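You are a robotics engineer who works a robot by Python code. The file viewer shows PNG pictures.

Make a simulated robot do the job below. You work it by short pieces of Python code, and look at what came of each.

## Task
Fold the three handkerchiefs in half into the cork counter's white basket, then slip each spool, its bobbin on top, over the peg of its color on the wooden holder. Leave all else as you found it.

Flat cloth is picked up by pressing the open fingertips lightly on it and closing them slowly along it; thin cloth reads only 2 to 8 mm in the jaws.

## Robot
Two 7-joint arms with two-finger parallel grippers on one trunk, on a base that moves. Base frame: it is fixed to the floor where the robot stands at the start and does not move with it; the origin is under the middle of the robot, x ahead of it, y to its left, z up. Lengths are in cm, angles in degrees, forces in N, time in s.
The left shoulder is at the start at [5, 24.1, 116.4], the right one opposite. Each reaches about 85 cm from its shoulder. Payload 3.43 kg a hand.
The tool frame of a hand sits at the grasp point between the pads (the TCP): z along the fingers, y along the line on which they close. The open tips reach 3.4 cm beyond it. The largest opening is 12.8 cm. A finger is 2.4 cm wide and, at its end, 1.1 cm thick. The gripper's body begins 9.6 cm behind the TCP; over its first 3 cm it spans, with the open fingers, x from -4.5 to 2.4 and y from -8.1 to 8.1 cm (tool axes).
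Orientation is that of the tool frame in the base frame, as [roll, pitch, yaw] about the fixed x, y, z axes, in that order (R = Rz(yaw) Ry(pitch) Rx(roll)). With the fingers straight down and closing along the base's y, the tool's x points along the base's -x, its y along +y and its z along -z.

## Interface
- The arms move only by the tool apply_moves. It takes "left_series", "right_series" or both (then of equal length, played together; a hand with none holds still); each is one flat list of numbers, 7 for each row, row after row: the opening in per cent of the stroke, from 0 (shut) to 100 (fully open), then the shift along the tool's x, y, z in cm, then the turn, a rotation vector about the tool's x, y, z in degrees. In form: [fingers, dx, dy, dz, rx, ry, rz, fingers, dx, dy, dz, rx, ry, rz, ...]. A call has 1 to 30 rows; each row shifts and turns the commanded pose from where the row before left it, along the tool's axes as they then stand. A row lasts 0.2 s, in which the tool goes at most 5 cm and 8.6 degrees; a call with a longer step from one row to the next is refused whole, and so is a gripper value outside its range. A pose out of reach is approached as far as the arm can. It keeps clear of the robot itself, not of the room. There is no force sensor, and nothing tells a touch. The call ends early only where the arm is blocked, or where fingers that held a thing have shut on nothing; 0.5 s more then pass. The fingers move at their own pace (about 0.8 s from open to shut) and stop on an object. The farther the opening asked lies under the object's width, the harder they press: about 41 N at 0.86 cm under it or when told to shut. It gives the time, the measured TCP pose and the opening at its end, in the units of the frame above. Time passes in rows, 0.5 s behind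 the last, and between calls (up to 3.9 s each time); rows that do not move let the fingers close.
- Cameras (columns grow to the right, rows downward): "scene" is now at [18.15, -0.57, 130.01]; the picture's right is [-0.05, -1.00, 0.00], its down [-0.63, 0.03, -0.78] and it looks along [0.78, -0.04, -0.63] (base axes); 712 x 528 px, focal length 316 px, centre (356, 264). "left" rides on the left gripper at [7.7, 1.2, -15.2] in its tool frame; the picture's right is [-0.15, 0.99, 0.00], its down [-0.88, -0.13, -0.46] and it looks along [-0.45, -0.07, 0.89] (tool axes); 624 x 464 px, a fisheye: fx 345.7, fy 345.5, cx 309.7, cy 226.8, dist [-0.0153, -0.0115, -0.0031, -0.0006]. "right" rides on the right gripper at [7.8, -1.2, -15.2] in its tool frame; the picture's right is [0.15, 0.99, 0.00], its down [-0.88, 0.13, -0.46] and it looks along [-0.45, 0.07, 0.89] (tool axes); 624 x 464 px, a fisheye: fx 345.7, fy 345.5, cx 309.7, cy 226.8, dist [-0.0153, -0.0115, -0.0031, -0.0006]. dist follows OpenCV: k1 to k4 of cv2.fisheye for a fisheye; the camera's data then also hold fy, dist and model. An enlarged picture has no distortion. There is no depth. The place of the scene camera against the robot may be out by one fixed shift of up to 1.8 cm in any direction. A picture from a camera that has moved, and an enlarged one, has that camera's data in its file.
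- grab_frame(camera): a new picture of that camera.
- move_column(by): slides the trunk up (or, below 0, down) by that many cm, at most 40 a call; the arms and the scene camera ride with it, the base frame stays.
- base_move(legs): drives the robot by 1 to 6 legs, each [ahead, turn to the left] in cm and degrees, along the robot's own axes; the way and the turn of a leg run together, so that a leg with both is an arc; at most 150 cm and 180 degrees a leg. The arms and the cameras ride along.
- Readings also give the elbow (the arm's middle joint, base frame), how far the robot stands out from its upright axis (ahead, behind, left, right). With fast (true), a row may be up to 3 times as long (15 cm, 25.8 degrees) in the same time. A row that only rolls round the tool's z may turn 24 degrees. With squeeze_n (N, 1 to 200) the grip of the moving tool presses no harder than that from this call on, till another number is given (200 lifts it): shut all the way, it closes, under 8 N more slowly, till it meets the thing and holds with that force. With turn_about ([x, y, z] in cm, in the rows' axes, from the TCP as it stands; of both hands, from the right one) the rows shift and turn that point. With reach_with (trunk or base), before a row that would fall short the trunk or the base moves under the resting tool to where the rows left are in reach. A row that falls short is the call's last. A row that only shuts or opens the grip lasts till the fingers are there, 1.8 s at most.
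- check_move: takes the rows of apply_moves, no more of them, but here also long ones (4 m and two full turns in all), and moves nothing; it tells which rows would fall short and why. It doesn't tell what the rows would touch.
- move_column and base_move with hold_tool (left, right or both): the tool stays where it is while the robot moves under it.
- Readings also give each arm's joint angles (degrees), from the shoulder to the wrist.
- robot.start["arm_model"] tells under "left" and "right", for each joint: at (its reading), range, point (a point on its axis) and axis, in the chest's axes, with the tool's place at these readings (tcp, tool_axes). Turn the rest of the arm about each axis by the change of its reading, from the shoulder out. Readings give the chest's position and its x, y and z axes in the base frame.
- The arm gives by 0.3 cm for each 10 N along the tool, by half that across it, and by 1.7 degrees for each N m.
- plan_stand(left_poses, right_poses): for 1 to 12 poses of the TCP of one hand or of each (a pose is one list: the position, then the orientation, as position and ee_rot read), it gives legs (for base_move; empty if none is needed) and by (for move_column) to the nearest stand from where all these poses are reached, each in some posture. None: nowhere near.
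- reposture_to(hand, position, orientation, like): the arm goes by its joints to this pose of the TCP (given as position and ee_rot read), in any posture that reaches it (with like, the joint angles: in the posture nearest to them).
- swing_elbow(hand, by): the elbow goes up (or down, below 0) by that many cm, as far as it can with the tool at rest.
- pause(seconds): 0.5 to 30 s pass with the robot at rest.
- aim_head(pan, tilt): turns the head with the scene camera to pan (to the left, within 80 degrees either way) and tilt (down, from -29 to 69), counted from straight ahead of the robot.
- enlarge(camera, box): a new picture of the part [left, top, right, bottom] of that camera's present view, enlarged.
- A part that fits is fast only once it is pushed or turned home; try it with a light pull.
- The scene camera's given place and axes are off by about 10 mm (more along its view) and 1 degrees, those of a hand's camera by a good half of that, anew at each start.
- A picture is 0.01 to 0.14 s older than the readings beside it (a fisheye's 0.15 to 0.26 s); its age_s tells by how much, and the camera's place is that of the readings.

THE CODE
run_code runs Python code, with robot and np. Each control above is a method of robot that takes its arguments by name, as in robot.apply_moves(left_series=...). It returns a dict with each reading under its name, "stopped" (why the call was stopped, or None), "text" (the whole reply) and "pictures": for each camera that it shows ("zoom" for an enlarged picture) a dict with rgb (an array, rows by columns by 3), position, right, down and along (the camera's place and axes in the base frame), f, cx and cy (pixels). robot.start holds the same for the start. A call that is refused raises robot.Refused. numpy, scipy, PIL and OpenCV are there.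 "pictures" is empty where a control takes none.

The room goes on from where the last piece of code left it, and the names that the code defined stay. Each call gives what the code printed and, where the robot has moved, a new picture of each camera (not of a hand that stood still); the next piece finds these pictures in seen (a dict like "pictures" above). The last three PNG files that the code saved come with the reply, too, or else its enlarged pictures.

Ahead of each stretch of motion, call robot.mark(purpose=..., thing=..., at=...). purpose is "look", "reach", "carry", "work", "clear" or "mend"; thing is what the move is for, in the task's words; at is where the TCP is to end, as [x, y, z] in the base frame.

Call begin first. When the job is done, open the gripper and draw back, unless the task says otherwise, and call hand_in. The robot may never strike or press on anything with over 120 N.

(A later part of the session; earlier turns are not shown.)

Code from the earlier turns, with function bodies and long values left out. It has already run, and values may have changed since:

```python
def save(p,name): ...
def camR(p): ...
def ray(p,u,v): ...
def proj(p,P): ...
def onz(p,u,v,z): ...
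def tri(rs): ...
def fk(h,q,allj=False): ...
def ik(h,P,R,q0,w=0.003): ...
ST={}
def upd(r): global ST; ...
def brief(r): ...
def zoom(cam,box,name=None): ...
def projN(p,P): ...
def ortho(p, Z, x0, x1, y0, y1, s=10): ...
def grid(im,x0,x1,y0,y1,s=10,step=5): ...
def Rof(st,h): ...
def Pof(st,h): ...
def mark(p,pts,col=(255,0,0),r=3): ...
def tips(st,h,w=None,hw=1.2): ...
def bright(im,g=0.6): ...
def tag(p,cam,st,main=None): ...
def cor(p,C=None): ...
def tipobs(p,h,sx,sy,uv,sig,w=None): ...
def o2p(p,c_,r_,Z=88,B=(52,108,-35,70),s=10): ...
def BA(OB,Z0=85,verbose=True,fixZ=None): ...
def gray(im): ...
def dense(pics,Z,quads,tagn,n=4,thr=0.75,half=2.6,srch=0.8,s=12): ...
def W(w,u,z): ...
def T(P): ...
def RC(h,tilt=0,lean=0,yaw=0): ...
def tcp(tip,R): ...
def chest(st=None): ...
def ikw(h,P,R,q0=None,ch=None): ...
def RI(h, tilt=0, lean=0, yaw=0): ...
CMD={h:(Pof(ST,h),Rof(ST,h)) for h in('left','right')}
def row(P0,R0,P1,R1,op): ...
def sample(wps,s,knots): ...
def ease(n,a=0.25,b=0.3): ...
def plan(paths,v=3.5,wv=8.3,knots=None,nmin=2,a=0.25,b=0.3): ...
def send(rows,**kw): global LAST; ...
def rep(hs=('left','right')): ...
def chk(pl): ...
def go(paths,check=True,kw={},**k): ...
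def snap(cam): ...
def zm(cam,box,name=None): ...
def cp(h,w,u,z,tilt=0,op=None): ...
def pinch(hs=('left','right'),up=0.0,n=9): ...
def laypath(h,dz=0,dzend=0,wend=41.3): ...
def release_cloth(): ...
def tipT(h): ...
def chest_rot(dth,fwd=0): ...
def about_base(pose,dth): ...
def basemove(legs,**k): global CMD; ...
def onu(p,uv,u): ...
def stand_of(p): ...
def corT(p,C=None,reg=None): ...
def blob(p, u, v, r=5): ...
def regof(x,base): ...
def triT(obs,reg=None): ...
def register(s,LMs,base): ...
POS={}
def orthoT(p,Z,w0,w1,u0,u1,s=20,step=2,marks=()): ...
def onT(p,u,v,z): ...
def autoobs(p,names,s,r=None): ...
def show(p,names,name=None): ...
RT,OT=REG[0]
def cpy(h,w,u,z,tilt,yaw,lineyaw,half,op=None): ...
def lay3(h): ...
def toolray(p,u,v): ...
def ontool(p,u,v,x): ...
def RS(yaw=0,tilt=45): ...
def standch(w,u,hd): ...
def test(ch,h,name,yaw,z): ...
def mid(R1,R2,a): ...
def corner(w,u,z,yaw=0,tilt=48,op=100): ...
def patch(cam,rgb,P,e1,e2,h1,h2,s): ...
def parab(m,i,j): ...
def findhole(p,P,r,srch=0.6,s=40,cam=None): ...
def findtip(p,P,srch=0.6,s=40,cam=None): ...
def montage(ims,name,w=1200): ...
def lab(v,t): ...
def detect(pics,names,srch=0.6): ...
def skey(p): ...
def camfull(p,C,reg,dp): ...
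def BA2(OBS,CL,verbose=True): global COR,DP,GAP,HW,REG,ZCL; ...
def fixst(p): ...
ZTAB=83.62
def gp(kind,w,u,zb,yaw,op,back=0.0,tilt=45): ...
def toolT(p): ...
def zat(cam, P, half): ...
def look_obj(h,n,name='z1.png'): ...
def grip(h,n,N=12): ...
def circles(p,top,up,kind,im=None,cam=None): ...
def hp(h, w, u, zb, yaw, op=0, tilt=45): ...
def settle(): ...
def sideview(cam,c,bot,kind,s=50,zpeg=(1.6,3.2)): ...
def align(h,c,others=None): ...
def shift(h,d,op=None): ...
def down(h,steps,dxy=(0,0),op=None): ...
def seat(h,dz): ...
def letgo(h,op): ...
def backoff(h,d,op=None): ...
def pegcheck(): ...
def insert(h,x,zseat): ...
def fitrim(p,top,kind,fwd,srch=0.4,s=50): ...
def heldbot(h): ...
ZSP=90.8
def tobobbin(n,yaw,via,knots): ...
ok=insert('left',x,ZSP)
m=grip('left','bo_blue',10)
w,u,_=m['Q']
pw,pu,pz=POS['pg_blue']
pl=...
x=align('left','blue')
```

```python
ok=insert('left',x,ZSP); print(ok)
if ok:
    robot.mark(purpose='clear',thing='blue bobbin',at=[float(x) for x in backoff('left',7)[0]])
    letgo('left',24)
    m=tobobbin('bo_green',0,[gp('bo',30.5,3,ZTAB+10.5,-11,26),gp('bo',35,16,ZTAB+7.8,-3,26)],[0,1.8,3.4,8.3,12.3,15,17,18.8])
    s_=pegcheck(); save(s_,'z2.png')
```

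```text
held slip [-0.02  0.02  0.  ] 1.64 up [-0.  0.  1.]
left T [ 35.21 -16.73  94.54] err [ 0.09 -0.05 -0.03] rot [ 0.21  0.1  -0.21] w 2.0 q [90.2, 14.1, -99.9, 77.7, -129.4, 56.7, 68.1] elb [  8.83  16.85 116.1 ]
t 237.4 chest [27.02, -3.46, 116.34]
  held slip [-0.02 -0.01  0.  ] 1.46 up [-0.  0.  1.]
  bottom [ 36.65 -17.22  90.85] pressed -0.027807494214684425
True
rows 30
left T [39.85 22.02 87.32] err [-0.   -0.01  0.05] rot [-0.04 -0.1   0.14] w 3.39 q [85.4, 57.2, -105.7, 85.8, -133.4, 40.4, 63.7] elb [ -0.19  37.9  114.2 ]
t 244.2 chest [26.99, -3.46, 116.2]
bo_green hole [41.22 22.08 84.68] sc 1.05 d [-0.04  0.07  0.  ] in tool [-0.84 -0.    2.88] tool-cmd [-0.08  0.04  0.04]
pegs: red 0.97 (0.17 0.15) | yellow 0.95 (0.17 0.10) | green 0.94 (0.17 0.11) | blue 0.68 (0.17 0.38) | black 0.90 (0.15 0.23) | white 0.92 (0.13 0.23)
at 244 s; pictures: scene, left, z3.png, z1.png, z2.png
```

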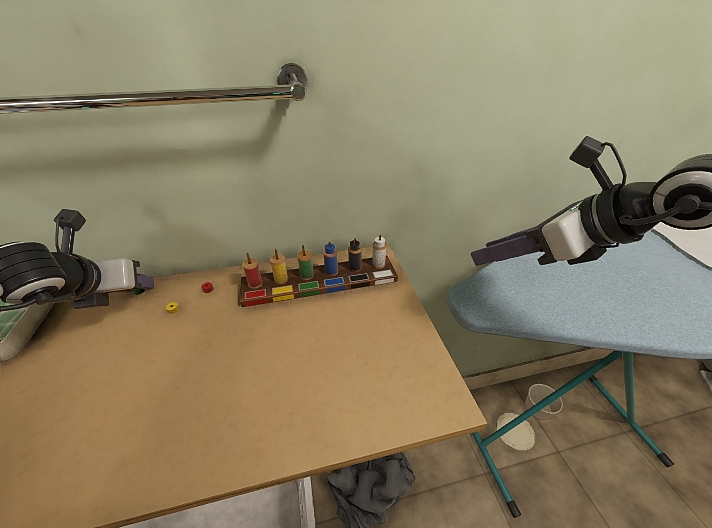

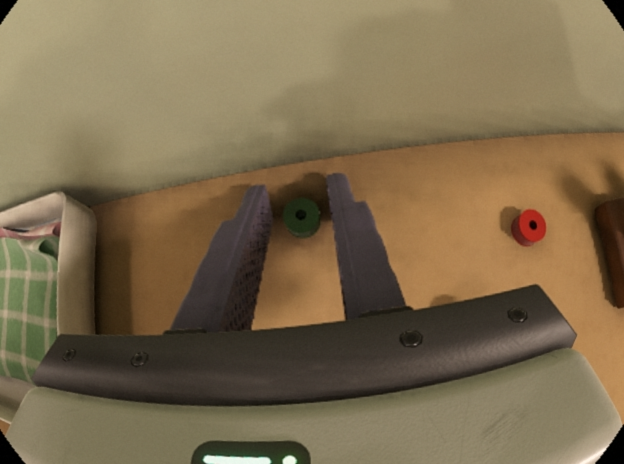

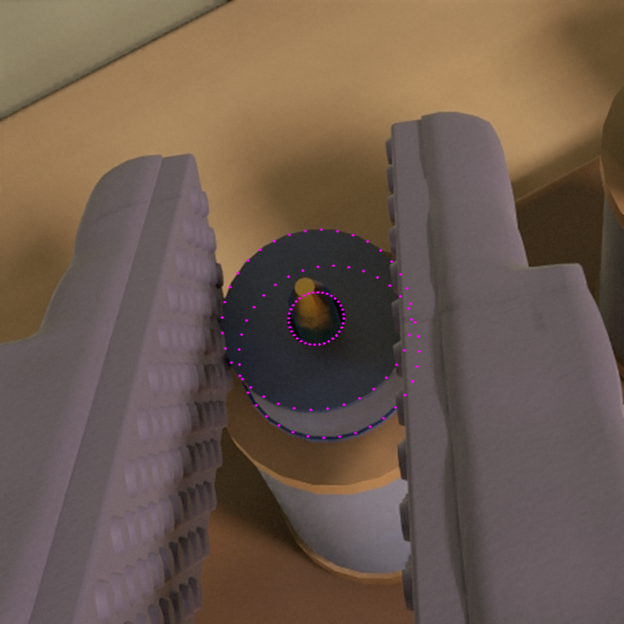

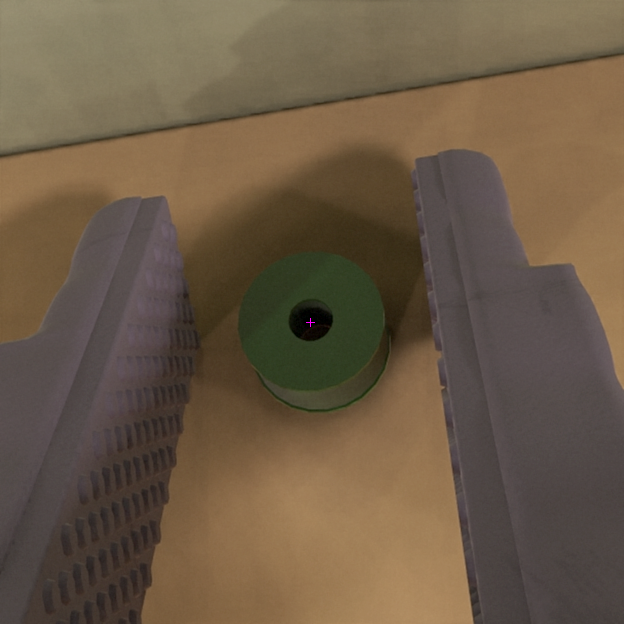

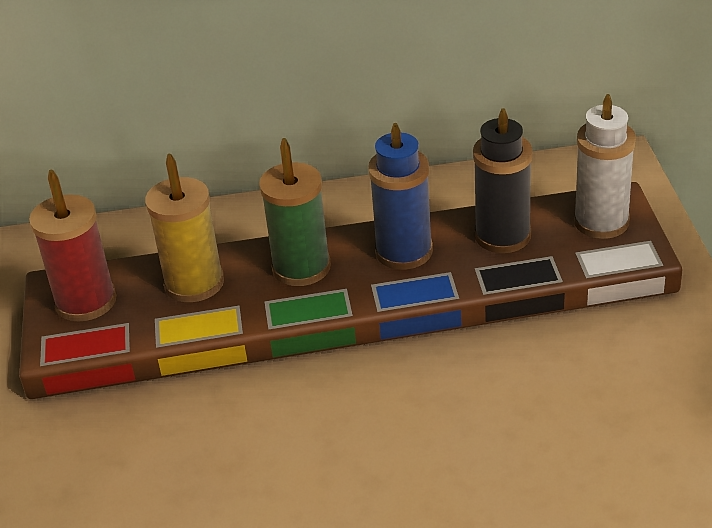

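```python
m=grip('left','bo_green',10)
w,u,_=m['Q']; pw,pu,pz=POS['pg_green']
pl={'left':[hp('left',w-0.8,u-0.2,ZTAB+2.8,0),hp('left',36.3,u-6,90.5,-3),hp('left',32.8,4,95.0,-9),hp('left',34,pu+4,95.2,-14),hp('left',pw+0.1,pu+0.05,pz+0.6,-16)]}
robot.mark(purpose='carry',thing='green bobbin',at=[float(x) for x in hp('left',pw,pu,ZSP,-16)[0]])
r=go(pl,v=3.6,b=0.35,knots=[0,1.4,4,7.8,11.2,13.8])
settle(); x=align('left','green')
```

```text
width 1.97 t 245.8
bo_green hole [41.24 22.08 84.68] sc 1.07 d [-0.02  0.08  0.  ] in tool [-0.81 -0.03  2.91] tool-cmd [-0.1   0.01  0.05]
rows 17
left T [ 35.11 -11.6   97.37] err [ 0.03  0.02 -0.1 ] rot [-0.02 -0.1  -0.28] w 1.97 q [93.6, 21.5, -99.0, 85.8, -128.3, 61.7, 70.9] elb [  8.4   20.82 117.8 ]
t 249.5 chest [27.01, -3.46, 116.27]
  held slip [ 0.02 -0.01  0.  ] 1.66 up [-0.    0.01  1.  ]
  model obj-peg [0.07 0.11 0.51]
  scene: e1 [-0.02 -1.  ] peg x -0.16 obj dx -0.10 dy 0.13 => obj-peg along e1 -0.05
  right: e1 [ 0.84 -0.54] peg x 0.02 obj dx -0.03 dy -0.10 => obj-peg along e1 -0.05
  OBJ-PEG [-0.02  0.06] gap 0.510458410614234
at 250 s; pictures: scene, left, z1.png
```

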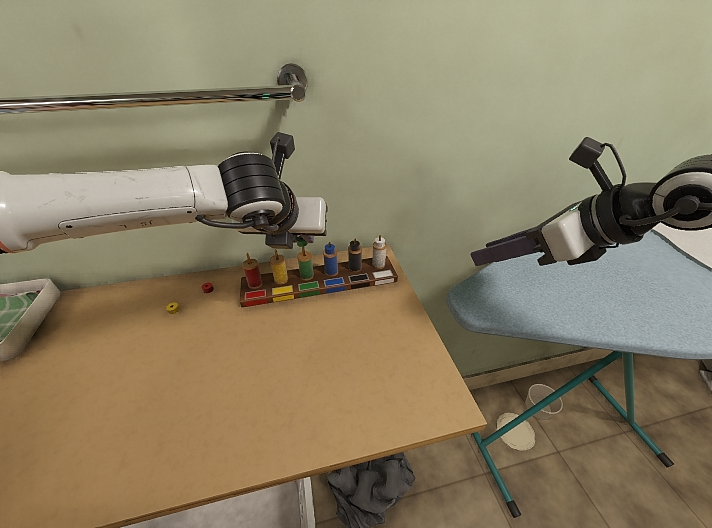

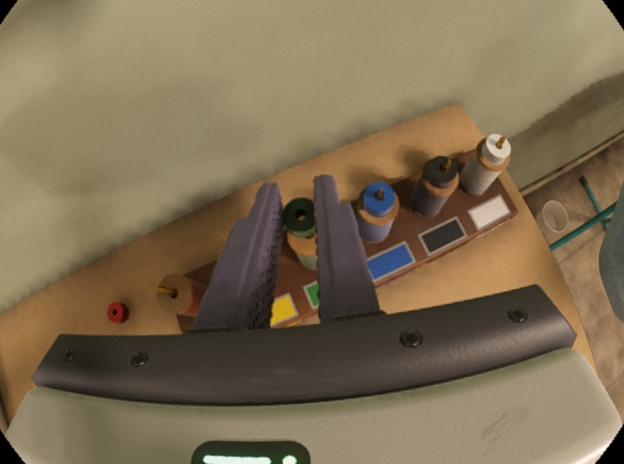

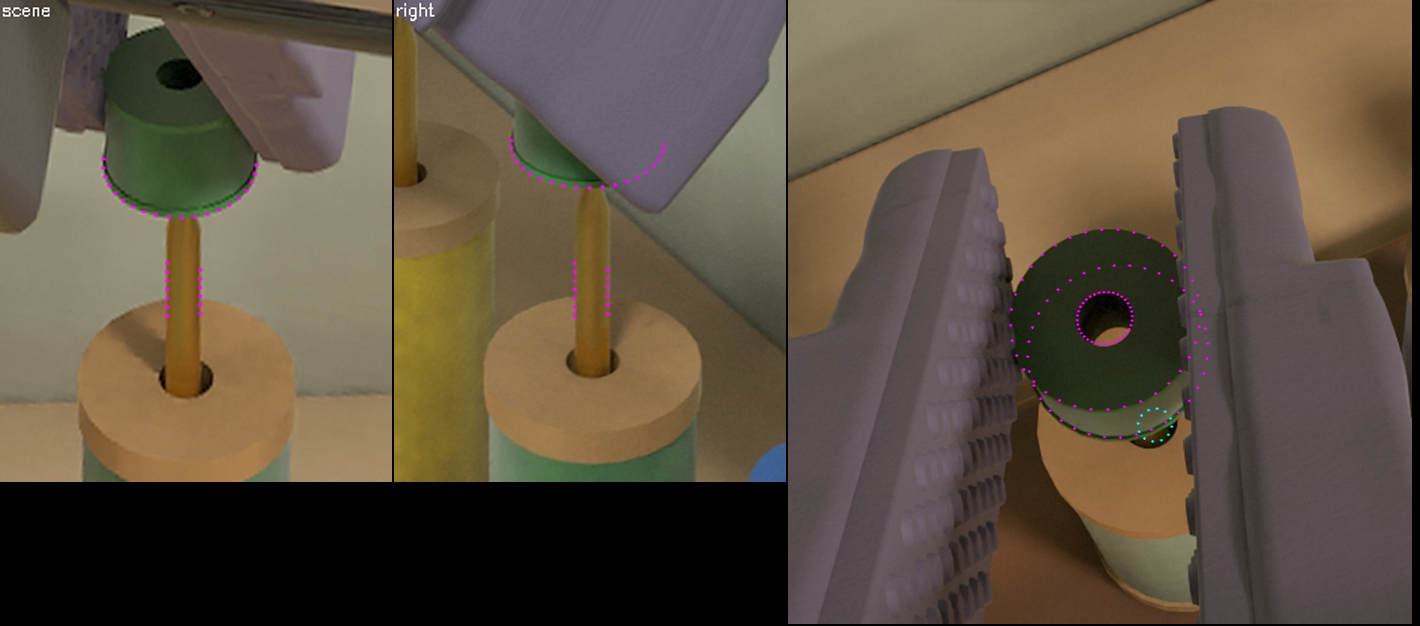

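```python
ok=insert('left',x,ZSP); print(ok)
if ok:
    robot.mark(purpose='clear',thing='green bobbin',at=[float(x) for x in backoff('left',7)[0]])
    letgo('left',24)
    m=tobobbin('bo_yellow',-3,[gp('bo',30.8,4.5,ZTAB+10.5,-9,26)],[0,1.8,3.4,7.8,11,13,14.8])
    s_=pegcheck(); save(s_,'z2.png')
    if abs(m['o'][1])<0.25 and m['sc']>0.8:
        m=grip('left','bo_yellow',10)
        w,u,_=m['Q']; pw,pu,pz=POS['pg_yellow']
        if ST['left_width']>1.7:
            pl={'left':[hp('left',w-0.2,u,ZTAB+3,-3),hp('left',w-1,u-3.5,91.5,-5),hp('left',32.8,3,95.1,-8),hp('left',34.3,pu+3,95.2,-10),hp('left',pw+0.1,pu+0.03,pz+0.6,-10)]}
            robot.mark(purpose='carry',thing='yellow bobbin',at=[float(x) for x in hp('left',pw,pu,ZSP,-10)[0]])
            r=go(pl,v=3.4,b=0.35,knots=[0,1.4,3.6,6,8,10.4])
            settle(); x=align('left','yellow')
```

```text
held slip [ 0.02 -0.01  0.  ] 1.67 up [-0.    0.01  1.  ]
left T [ 35.18 -11.67  94.55] err [ 0.08  0.01 -0.05] rot [-0.02  0.   -0.28] w 1.97 q [90.7, 21.1, -100.1, 84.9, -131.6, 59.9, 72.7] elb [  8.52  20.64 116.3 ]
t 252.6 chest [27.02, -3.45, 116.27]
  held slip [ 0.03 -0.01  0.  ] 1.53 up [-0.    0.01  1.  ]
  bottom [ 36.57 -12.02  90.83] pressed -0.050492164009057205
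True
rows 22
left T [32.62 14.1  87.31] err [0.02 0.02 0.04] rot [ 0.11  0.   -0.21] w 3.36 q [84.3, 57.6, -105.7, 105.3, -145.9, 52.8, 79.5] elb [ -0.41  38.08 114.  ]
t 258.0 chest [26.99, -3.46, 116.32]
bo_yellow hole [34.05 14.02 84.7 ] sc 1.14 d [0.05 0.06 0.  ] in tool [-0.79  0.05  2.9 ] tool-cmd [-0.04  0.07  0.03]
pegs: red 0.97 (0.18 0.14) | yellow 0.95 (0.17 0.09) | green 0.92 (0.18 0.25) | blue 0.67 (0.17 0.37) | black 0.90 (0.15 0.22) | white 0.92 (0.13 0.22)
width 1.97 t 259.7
bo_yellow hole [34.06 14.04 84.7 ] sc 1.12 d [0.05 0.07 0.  ] in tool [-0.75 -0.01  2.93] tool-cmd [-0.09  0.03  0.02]
rows 14
left T [35.02 -6.53 97.39] err [ 0.09  0.03 -0.05] rot [-0.13 -0.1  -0.07] w 1.97 q [94.4, 27.7, -99.8, 91.5, -129.9, 65.0, 75.5] elb [  7.73  24.18 118.1 ]
t 262.7 chest [27.01, -3.45, 116.22]
  held slip [0.02 0.02 0.  ] 1.58 up [0. 0. 1.]
  model obj-peg [0.13 0.11 0.54]
  scene: e1 [ 0.08 -1.  ] peg x -0.16 obj dx -0.08 dy 0.11 => obj-peg along e1 -0.02
  right: e1 [ 0.88 -0.48] peg x 0.04 obj dx 0.00 dy -0.08 => obj-peg along e1 0.03
  OBJ-PEG [0.05 0.03] gap 0.5409294361384127
at 263 s; pictures: scene, left, z3.png, z2.png, z1.png
```

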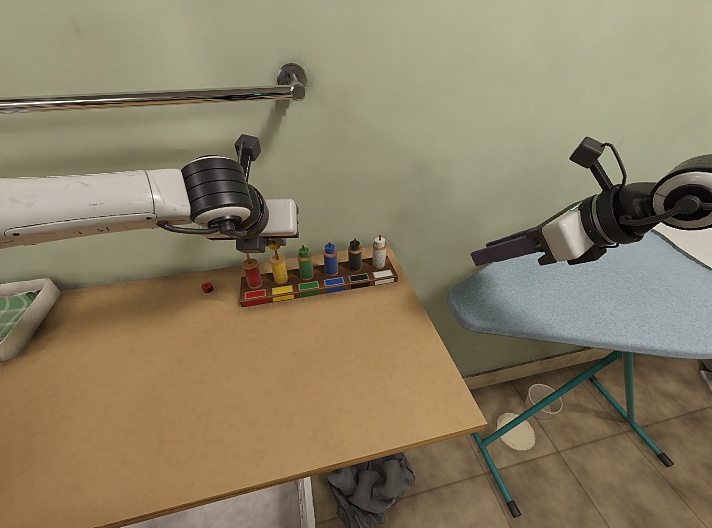

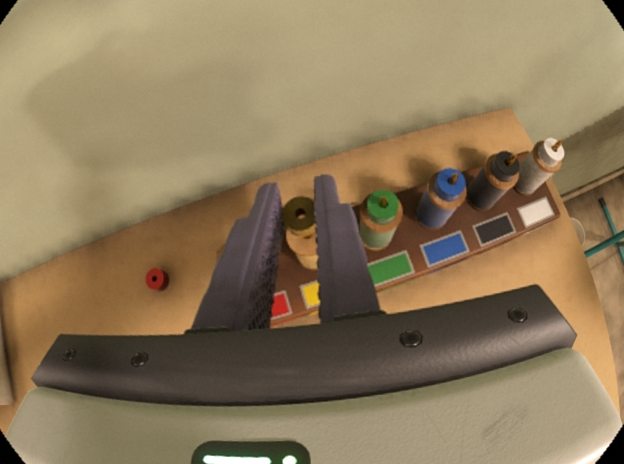

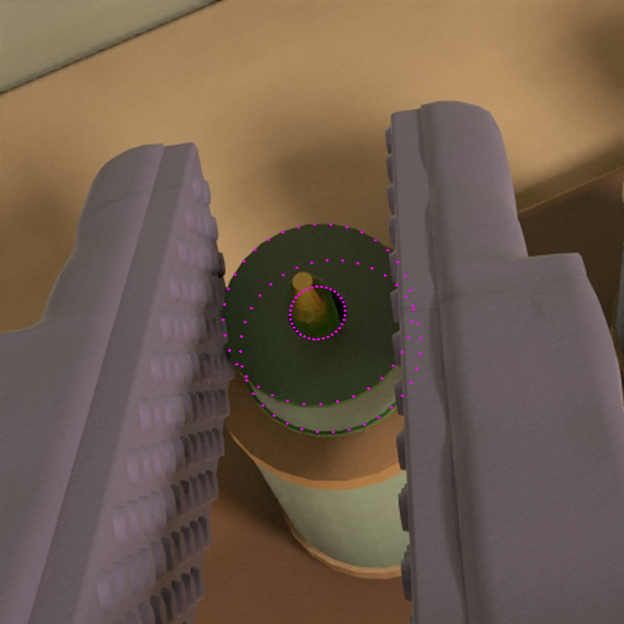

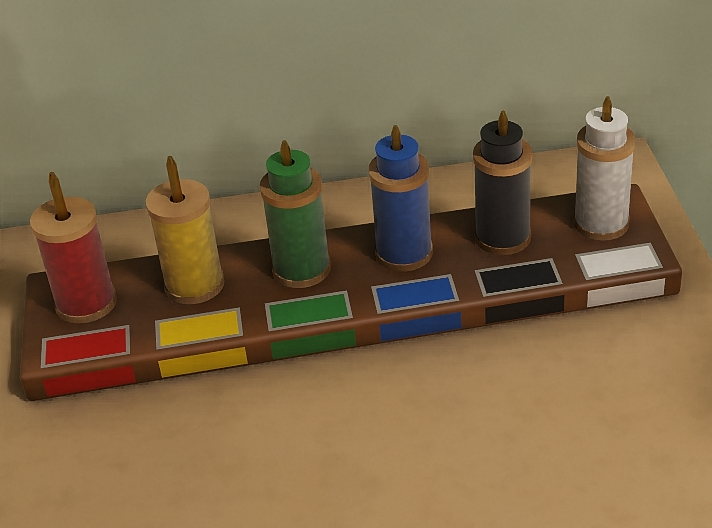

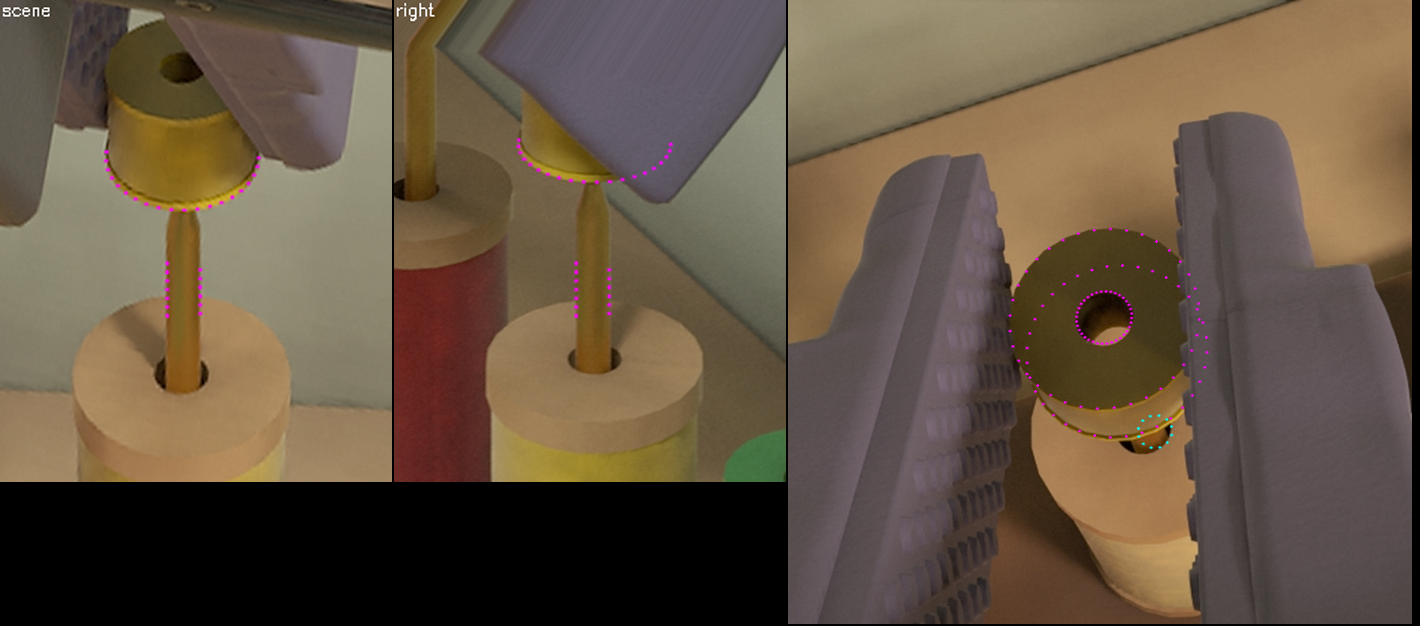

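```python
ok=insert('left',x,ZSP); print(ok)
if ok:
    robot.mark(purpose='clear',thing='yellow bobbin',at=[float(x) for x in backoff('left',7)[0]])
    letgo('left',24)
    m=tobobbin('bo_red',-3,[gp('bo',32,4.5,ZTAB+10,-5,26)],[0,1.8,3.4,6.6,9.3,11.3,13])
    s_=pegcheck(); save(s_,'z2.png')
    if abs(m['o'][1])<0.25 and m['sc']>0.7:
        m=grip('left','bo_red',10)
        w,u,_=m['Q']; pw,pu,pz=POS['pg_red']
        if ST['left_width']>1.7:
            pl={'left':[hp('left',w-0.4,u,ZTAB+3,-3),hp('left',w-2,u-0.8,91.5,-3),hp('left',35.8,pu+5,95.2,-4),hp('left',pw+0.05,pu+0.02,pz+0.6,-5)]}
            robot.mark(purpose='carry',thing='red bobbin',at=[float(x) for x in hp('left',pw,pu,ZSP,-5)[0]])
            r=go(pl,v=3.0,b=0.35,knots=[0,1.4,3.4,5.6,8.2])
            settle(); x=align('left','red')
```

```text
held slip [0.02 0.02 0.  ] 1.57 up [0. 0. 1.]
left T [35.   -6.54 94.52] err [ 0.12  0.05 -0.02] rot [-0.13  0.1  -0.07] w 1.97 q [92.1, 27.2, -102.0, 91.0, -133.1, 62.8, 78.2] elb [  7.87  23.89 116.9 ]
t 265.8 chest [27.0, -3.46, 116.25]
  held slip [0.02 0.02 0.  ] 1.34 up [0. 0. 1.]
  bottom [36.49 -6.74 90.84] pressed -0.020276867144048083
True
rows 19
left T [37.2   8.32 87.32] err [ 0.02 -0.02  0.05] rot [-0.14 -0.1   0.14] w 3.39 q [86.3, 44.2, -106.8, 92.6, -140.9, 52.4, 79.3] elb [  4.13  32.34 114.  ]
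t 270.7 chest [26.99, -3.46, 116.11]
bo_red hole [38.63  8.31 84.7 ] sc 1.04 d [0.05 0.08 0.  ] in tool [-0.78 -0.03  2.9 ] tool-cmd [-0.04  0.02  0.03]
pegs: red 0.97 (0.18 0.14) | yellow 0.54 (0.18 0.07) | green 0.92 (0.18 0.25) | blue 0.66 (0.18 0.37) | black 0.90 (0.16 0.21) | white 0.92 (0.13 0.22)
width 1.94 t 272.2
bo_red hole [38.63  8.35 84.7 ] sc 1.07 d [0.05 0.12 0.  ] in tool [-0.75 -0.02  2.93] tool-cmd [-0.1   0.05  0.03]
rows 10
left T [34.86 -1.54 97.36] err [ 0.06 -0.05 -0.08] rot [ 0.07  0.   -0.07] w 1.91 q [95.7, 33.7, -101.6, 96.3, -130.8, 66.9, 79.0] elb [  6.69  27.28 118.5 ]
t 274.7 chest [27.02, -3.45, 116.25]
  held slip [-0.    0.01  0.  ] 1.72 up [0. 0. 1.]
  model obj-peg [0.01 0.06 0.5 ]
  scene: e1 [ 0.18 -0.98] peg x -0.18 obj dx -0.07 dy 0.10 => obj-peg along e1 0.05
  right: e1 [ 0.9  -0.43] peg x 0.04 obj dx 0.05 dy -0.06 => obj-peg along e1 -0.01
  OBJ-PEG [-0.03 -0.05] gap 0.5037659106827732
at 275 s; pictures: scene, left, z3.png, z2.png, z1.png
```

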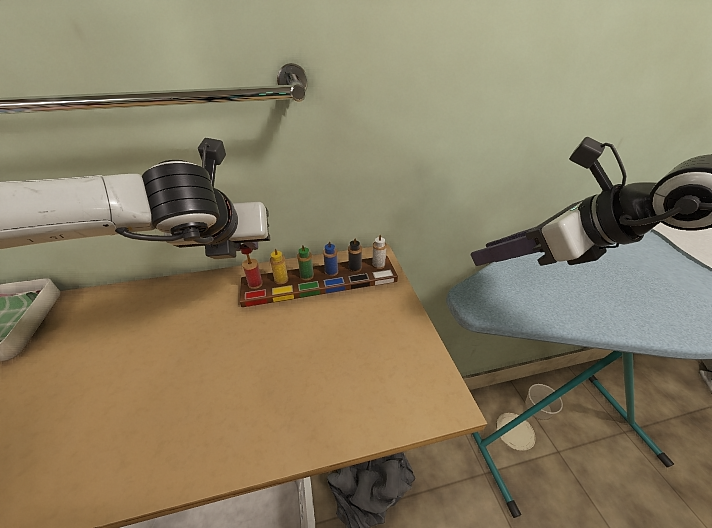

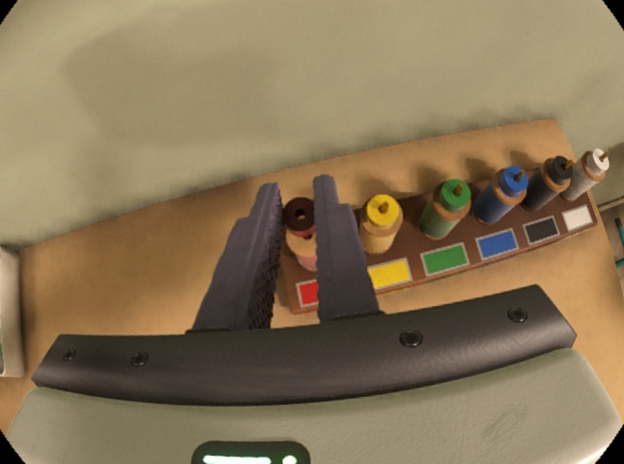

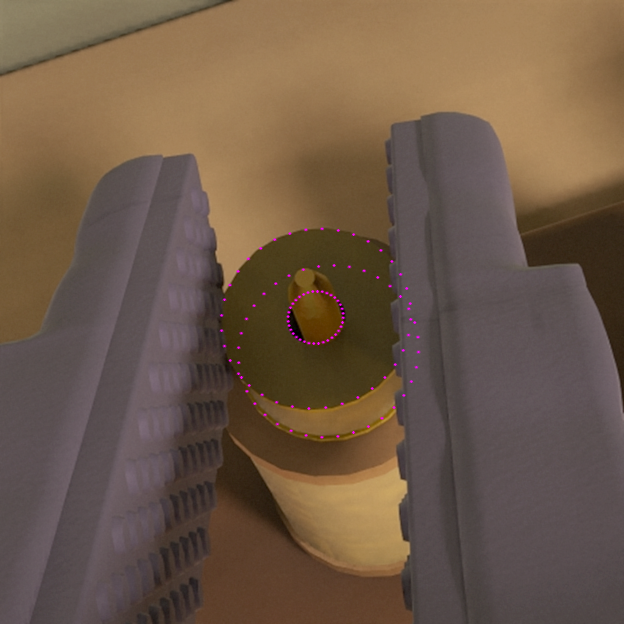

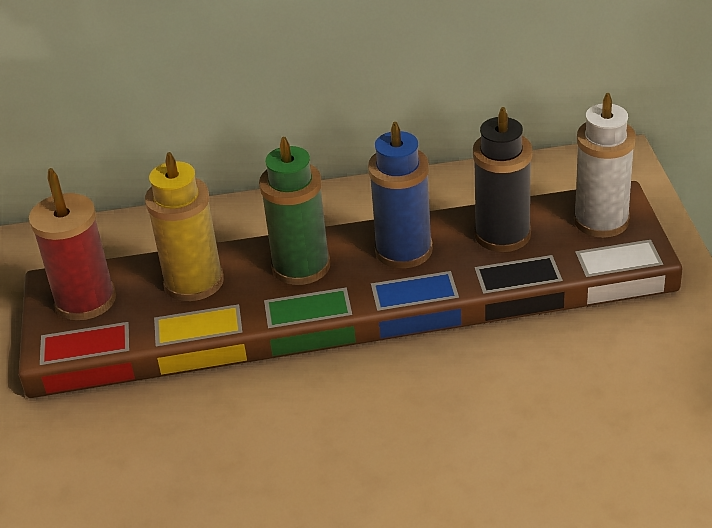

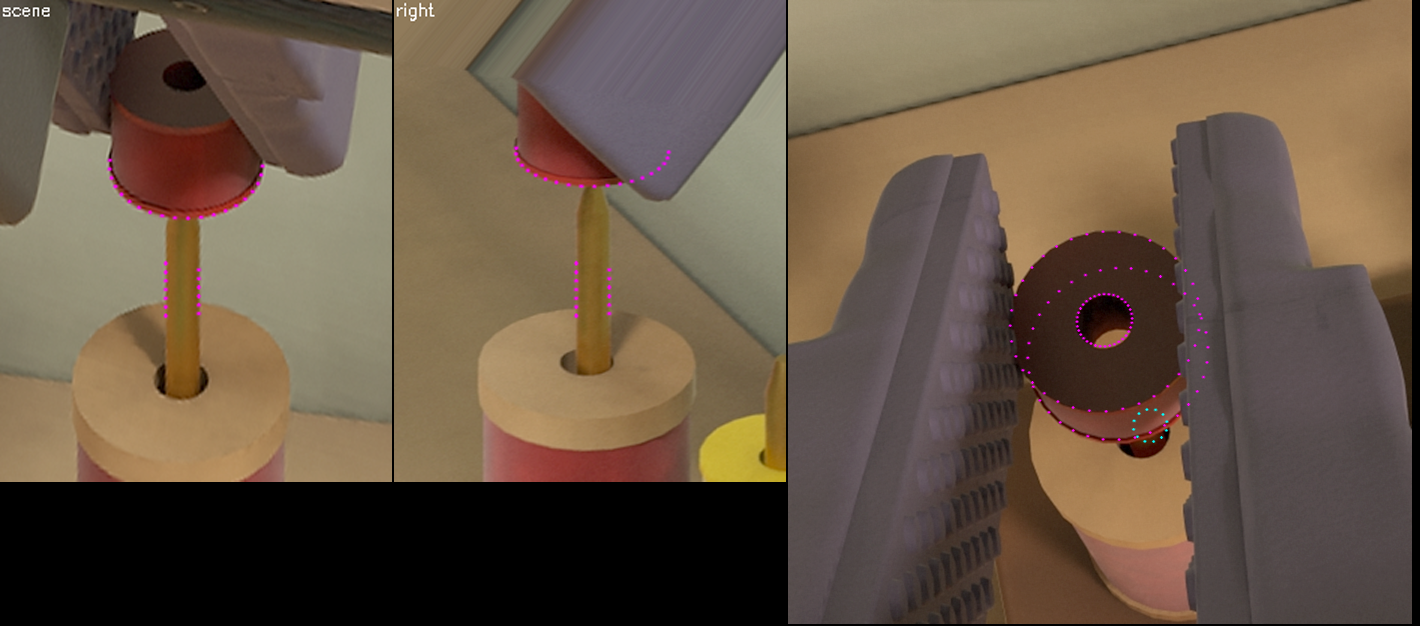

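```python
ok=insert('left',x,ZSP); print(ok)
if ok:
    robot.mark(purpose='clear',thing='red bobbin',at=[float(x) for x in W(22,28,101)])
    letgo('left',24)
    Pr,Rr=CMD['right']
    r=go({'left':[backoff('left',3.5),backoff('left',7.5),(W(22,28,101),RS(14),100)],
          'right':[(Pr,Rr,40),(Pr,Rr,60),(Pr+RT@np.array([-3,0,2]),Rr,100)]},v=3.5,a=0.2,b=0.3,knots=[0,1.8,3.5,11.5])
    s_=pegcheck(); save(s_,'z1.png')
    zf=zat('left',np.array([36.5,52,85.]),(120,95)); save(zf,'z2.png')
    zg=zat('right',np.array([36.5,-18,89.]),(110,70)); save(zg,'z3.png')
```

```text
held slip [-0.    0.01  0.  ] 1.72 up [0. 0. 1.]
left T [34.89 -1.42 94.52] err [ 0.06  0.03 -0.06] rot [ 0.07  0.   -0.07] w 1.91 q [92.6, 33.6, -102.5, 95.7, -134.4, 65.2, 80.9] elb [  6.8   27.19 117.  ]
t 277.8 chest [27.01, -3.45, 116.25]
  held slip [0.02 0.   0.  ] 1.57 up [0. 0. 1.]
  bottom [36.36 -1.49 90.82] pressed -0.06042923271071743
True
rows 18
left T [ 22.04  27.96 100.9 ] err [ 0.04 -0.04 -0.1 ] rot [-0.33  0.   -0.07] w 12.64 q [100.8, 88.3, -98.0, 130.5, -129.8, 74.0, 70.8] elb [-14.47  46.21 116.5 ]
right T [ 18.02 -42.99 100.53] err [0.02 0.01 0.03] rot [-0.06  0.   -0.14] w 12.53 q [98.4, 74.6, -97.8, 111.3, -90.4, 44.5, 3.4] elb [-24.65 -62.02 117.5 ]
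t 282.5 chest [27.02, -3.46, 116.26]
pegs: red 0.56 (0.16 0.11) | yellow 0.53 (0.17 0.08) | green 0.92 (0.18 0.26) | blue 0.67 (0.17 0.39) | black 0.90 (0.14 0.22) | white 0.92 (0.13 0.24)
at 282 s; pictures: scene, right, left, z1.png, z2.png, z3.png
```

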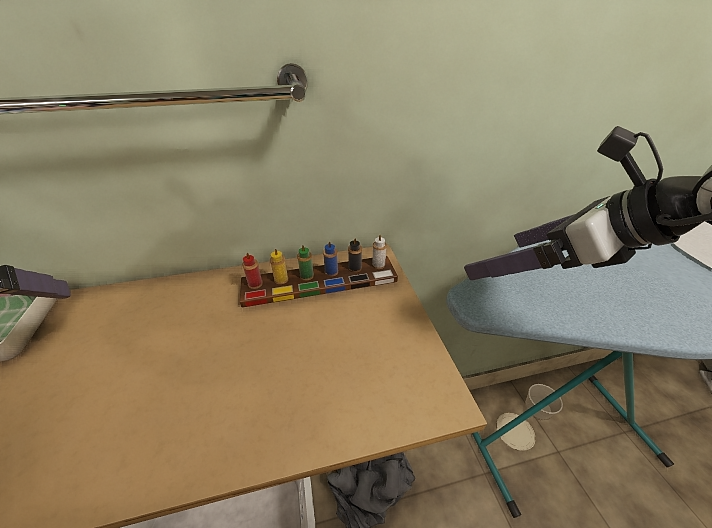

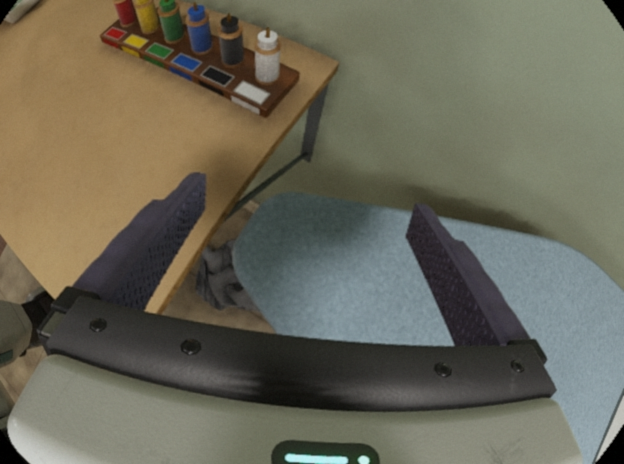

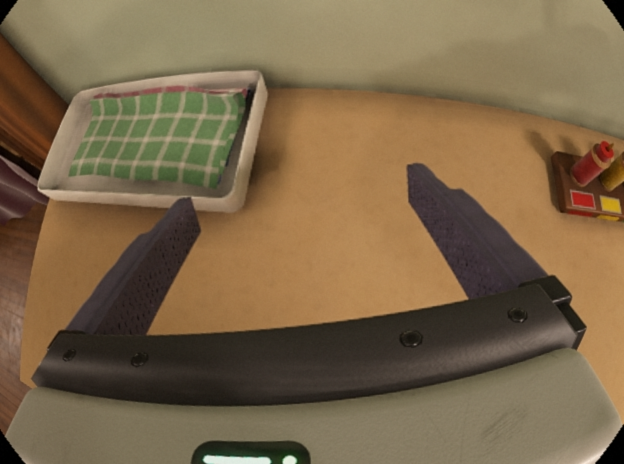

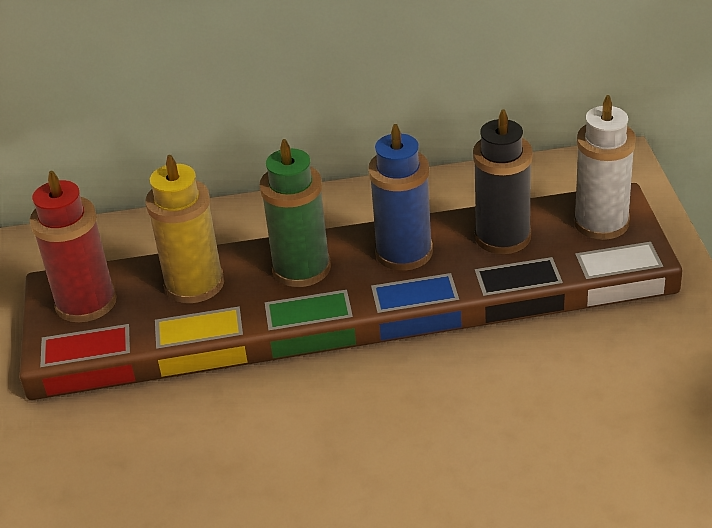

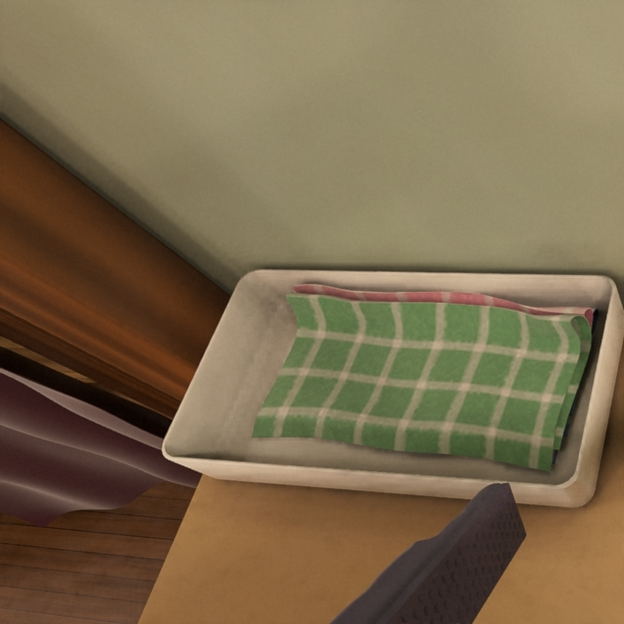

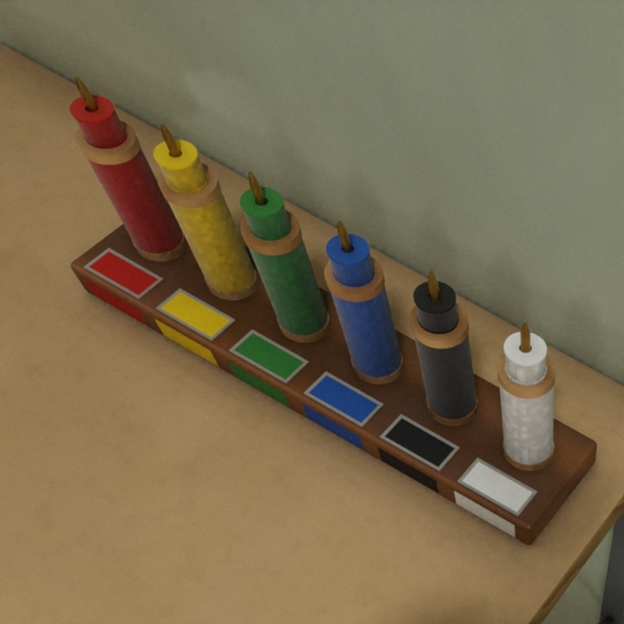

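Request:
hand_in()

```text
Handed in.
```

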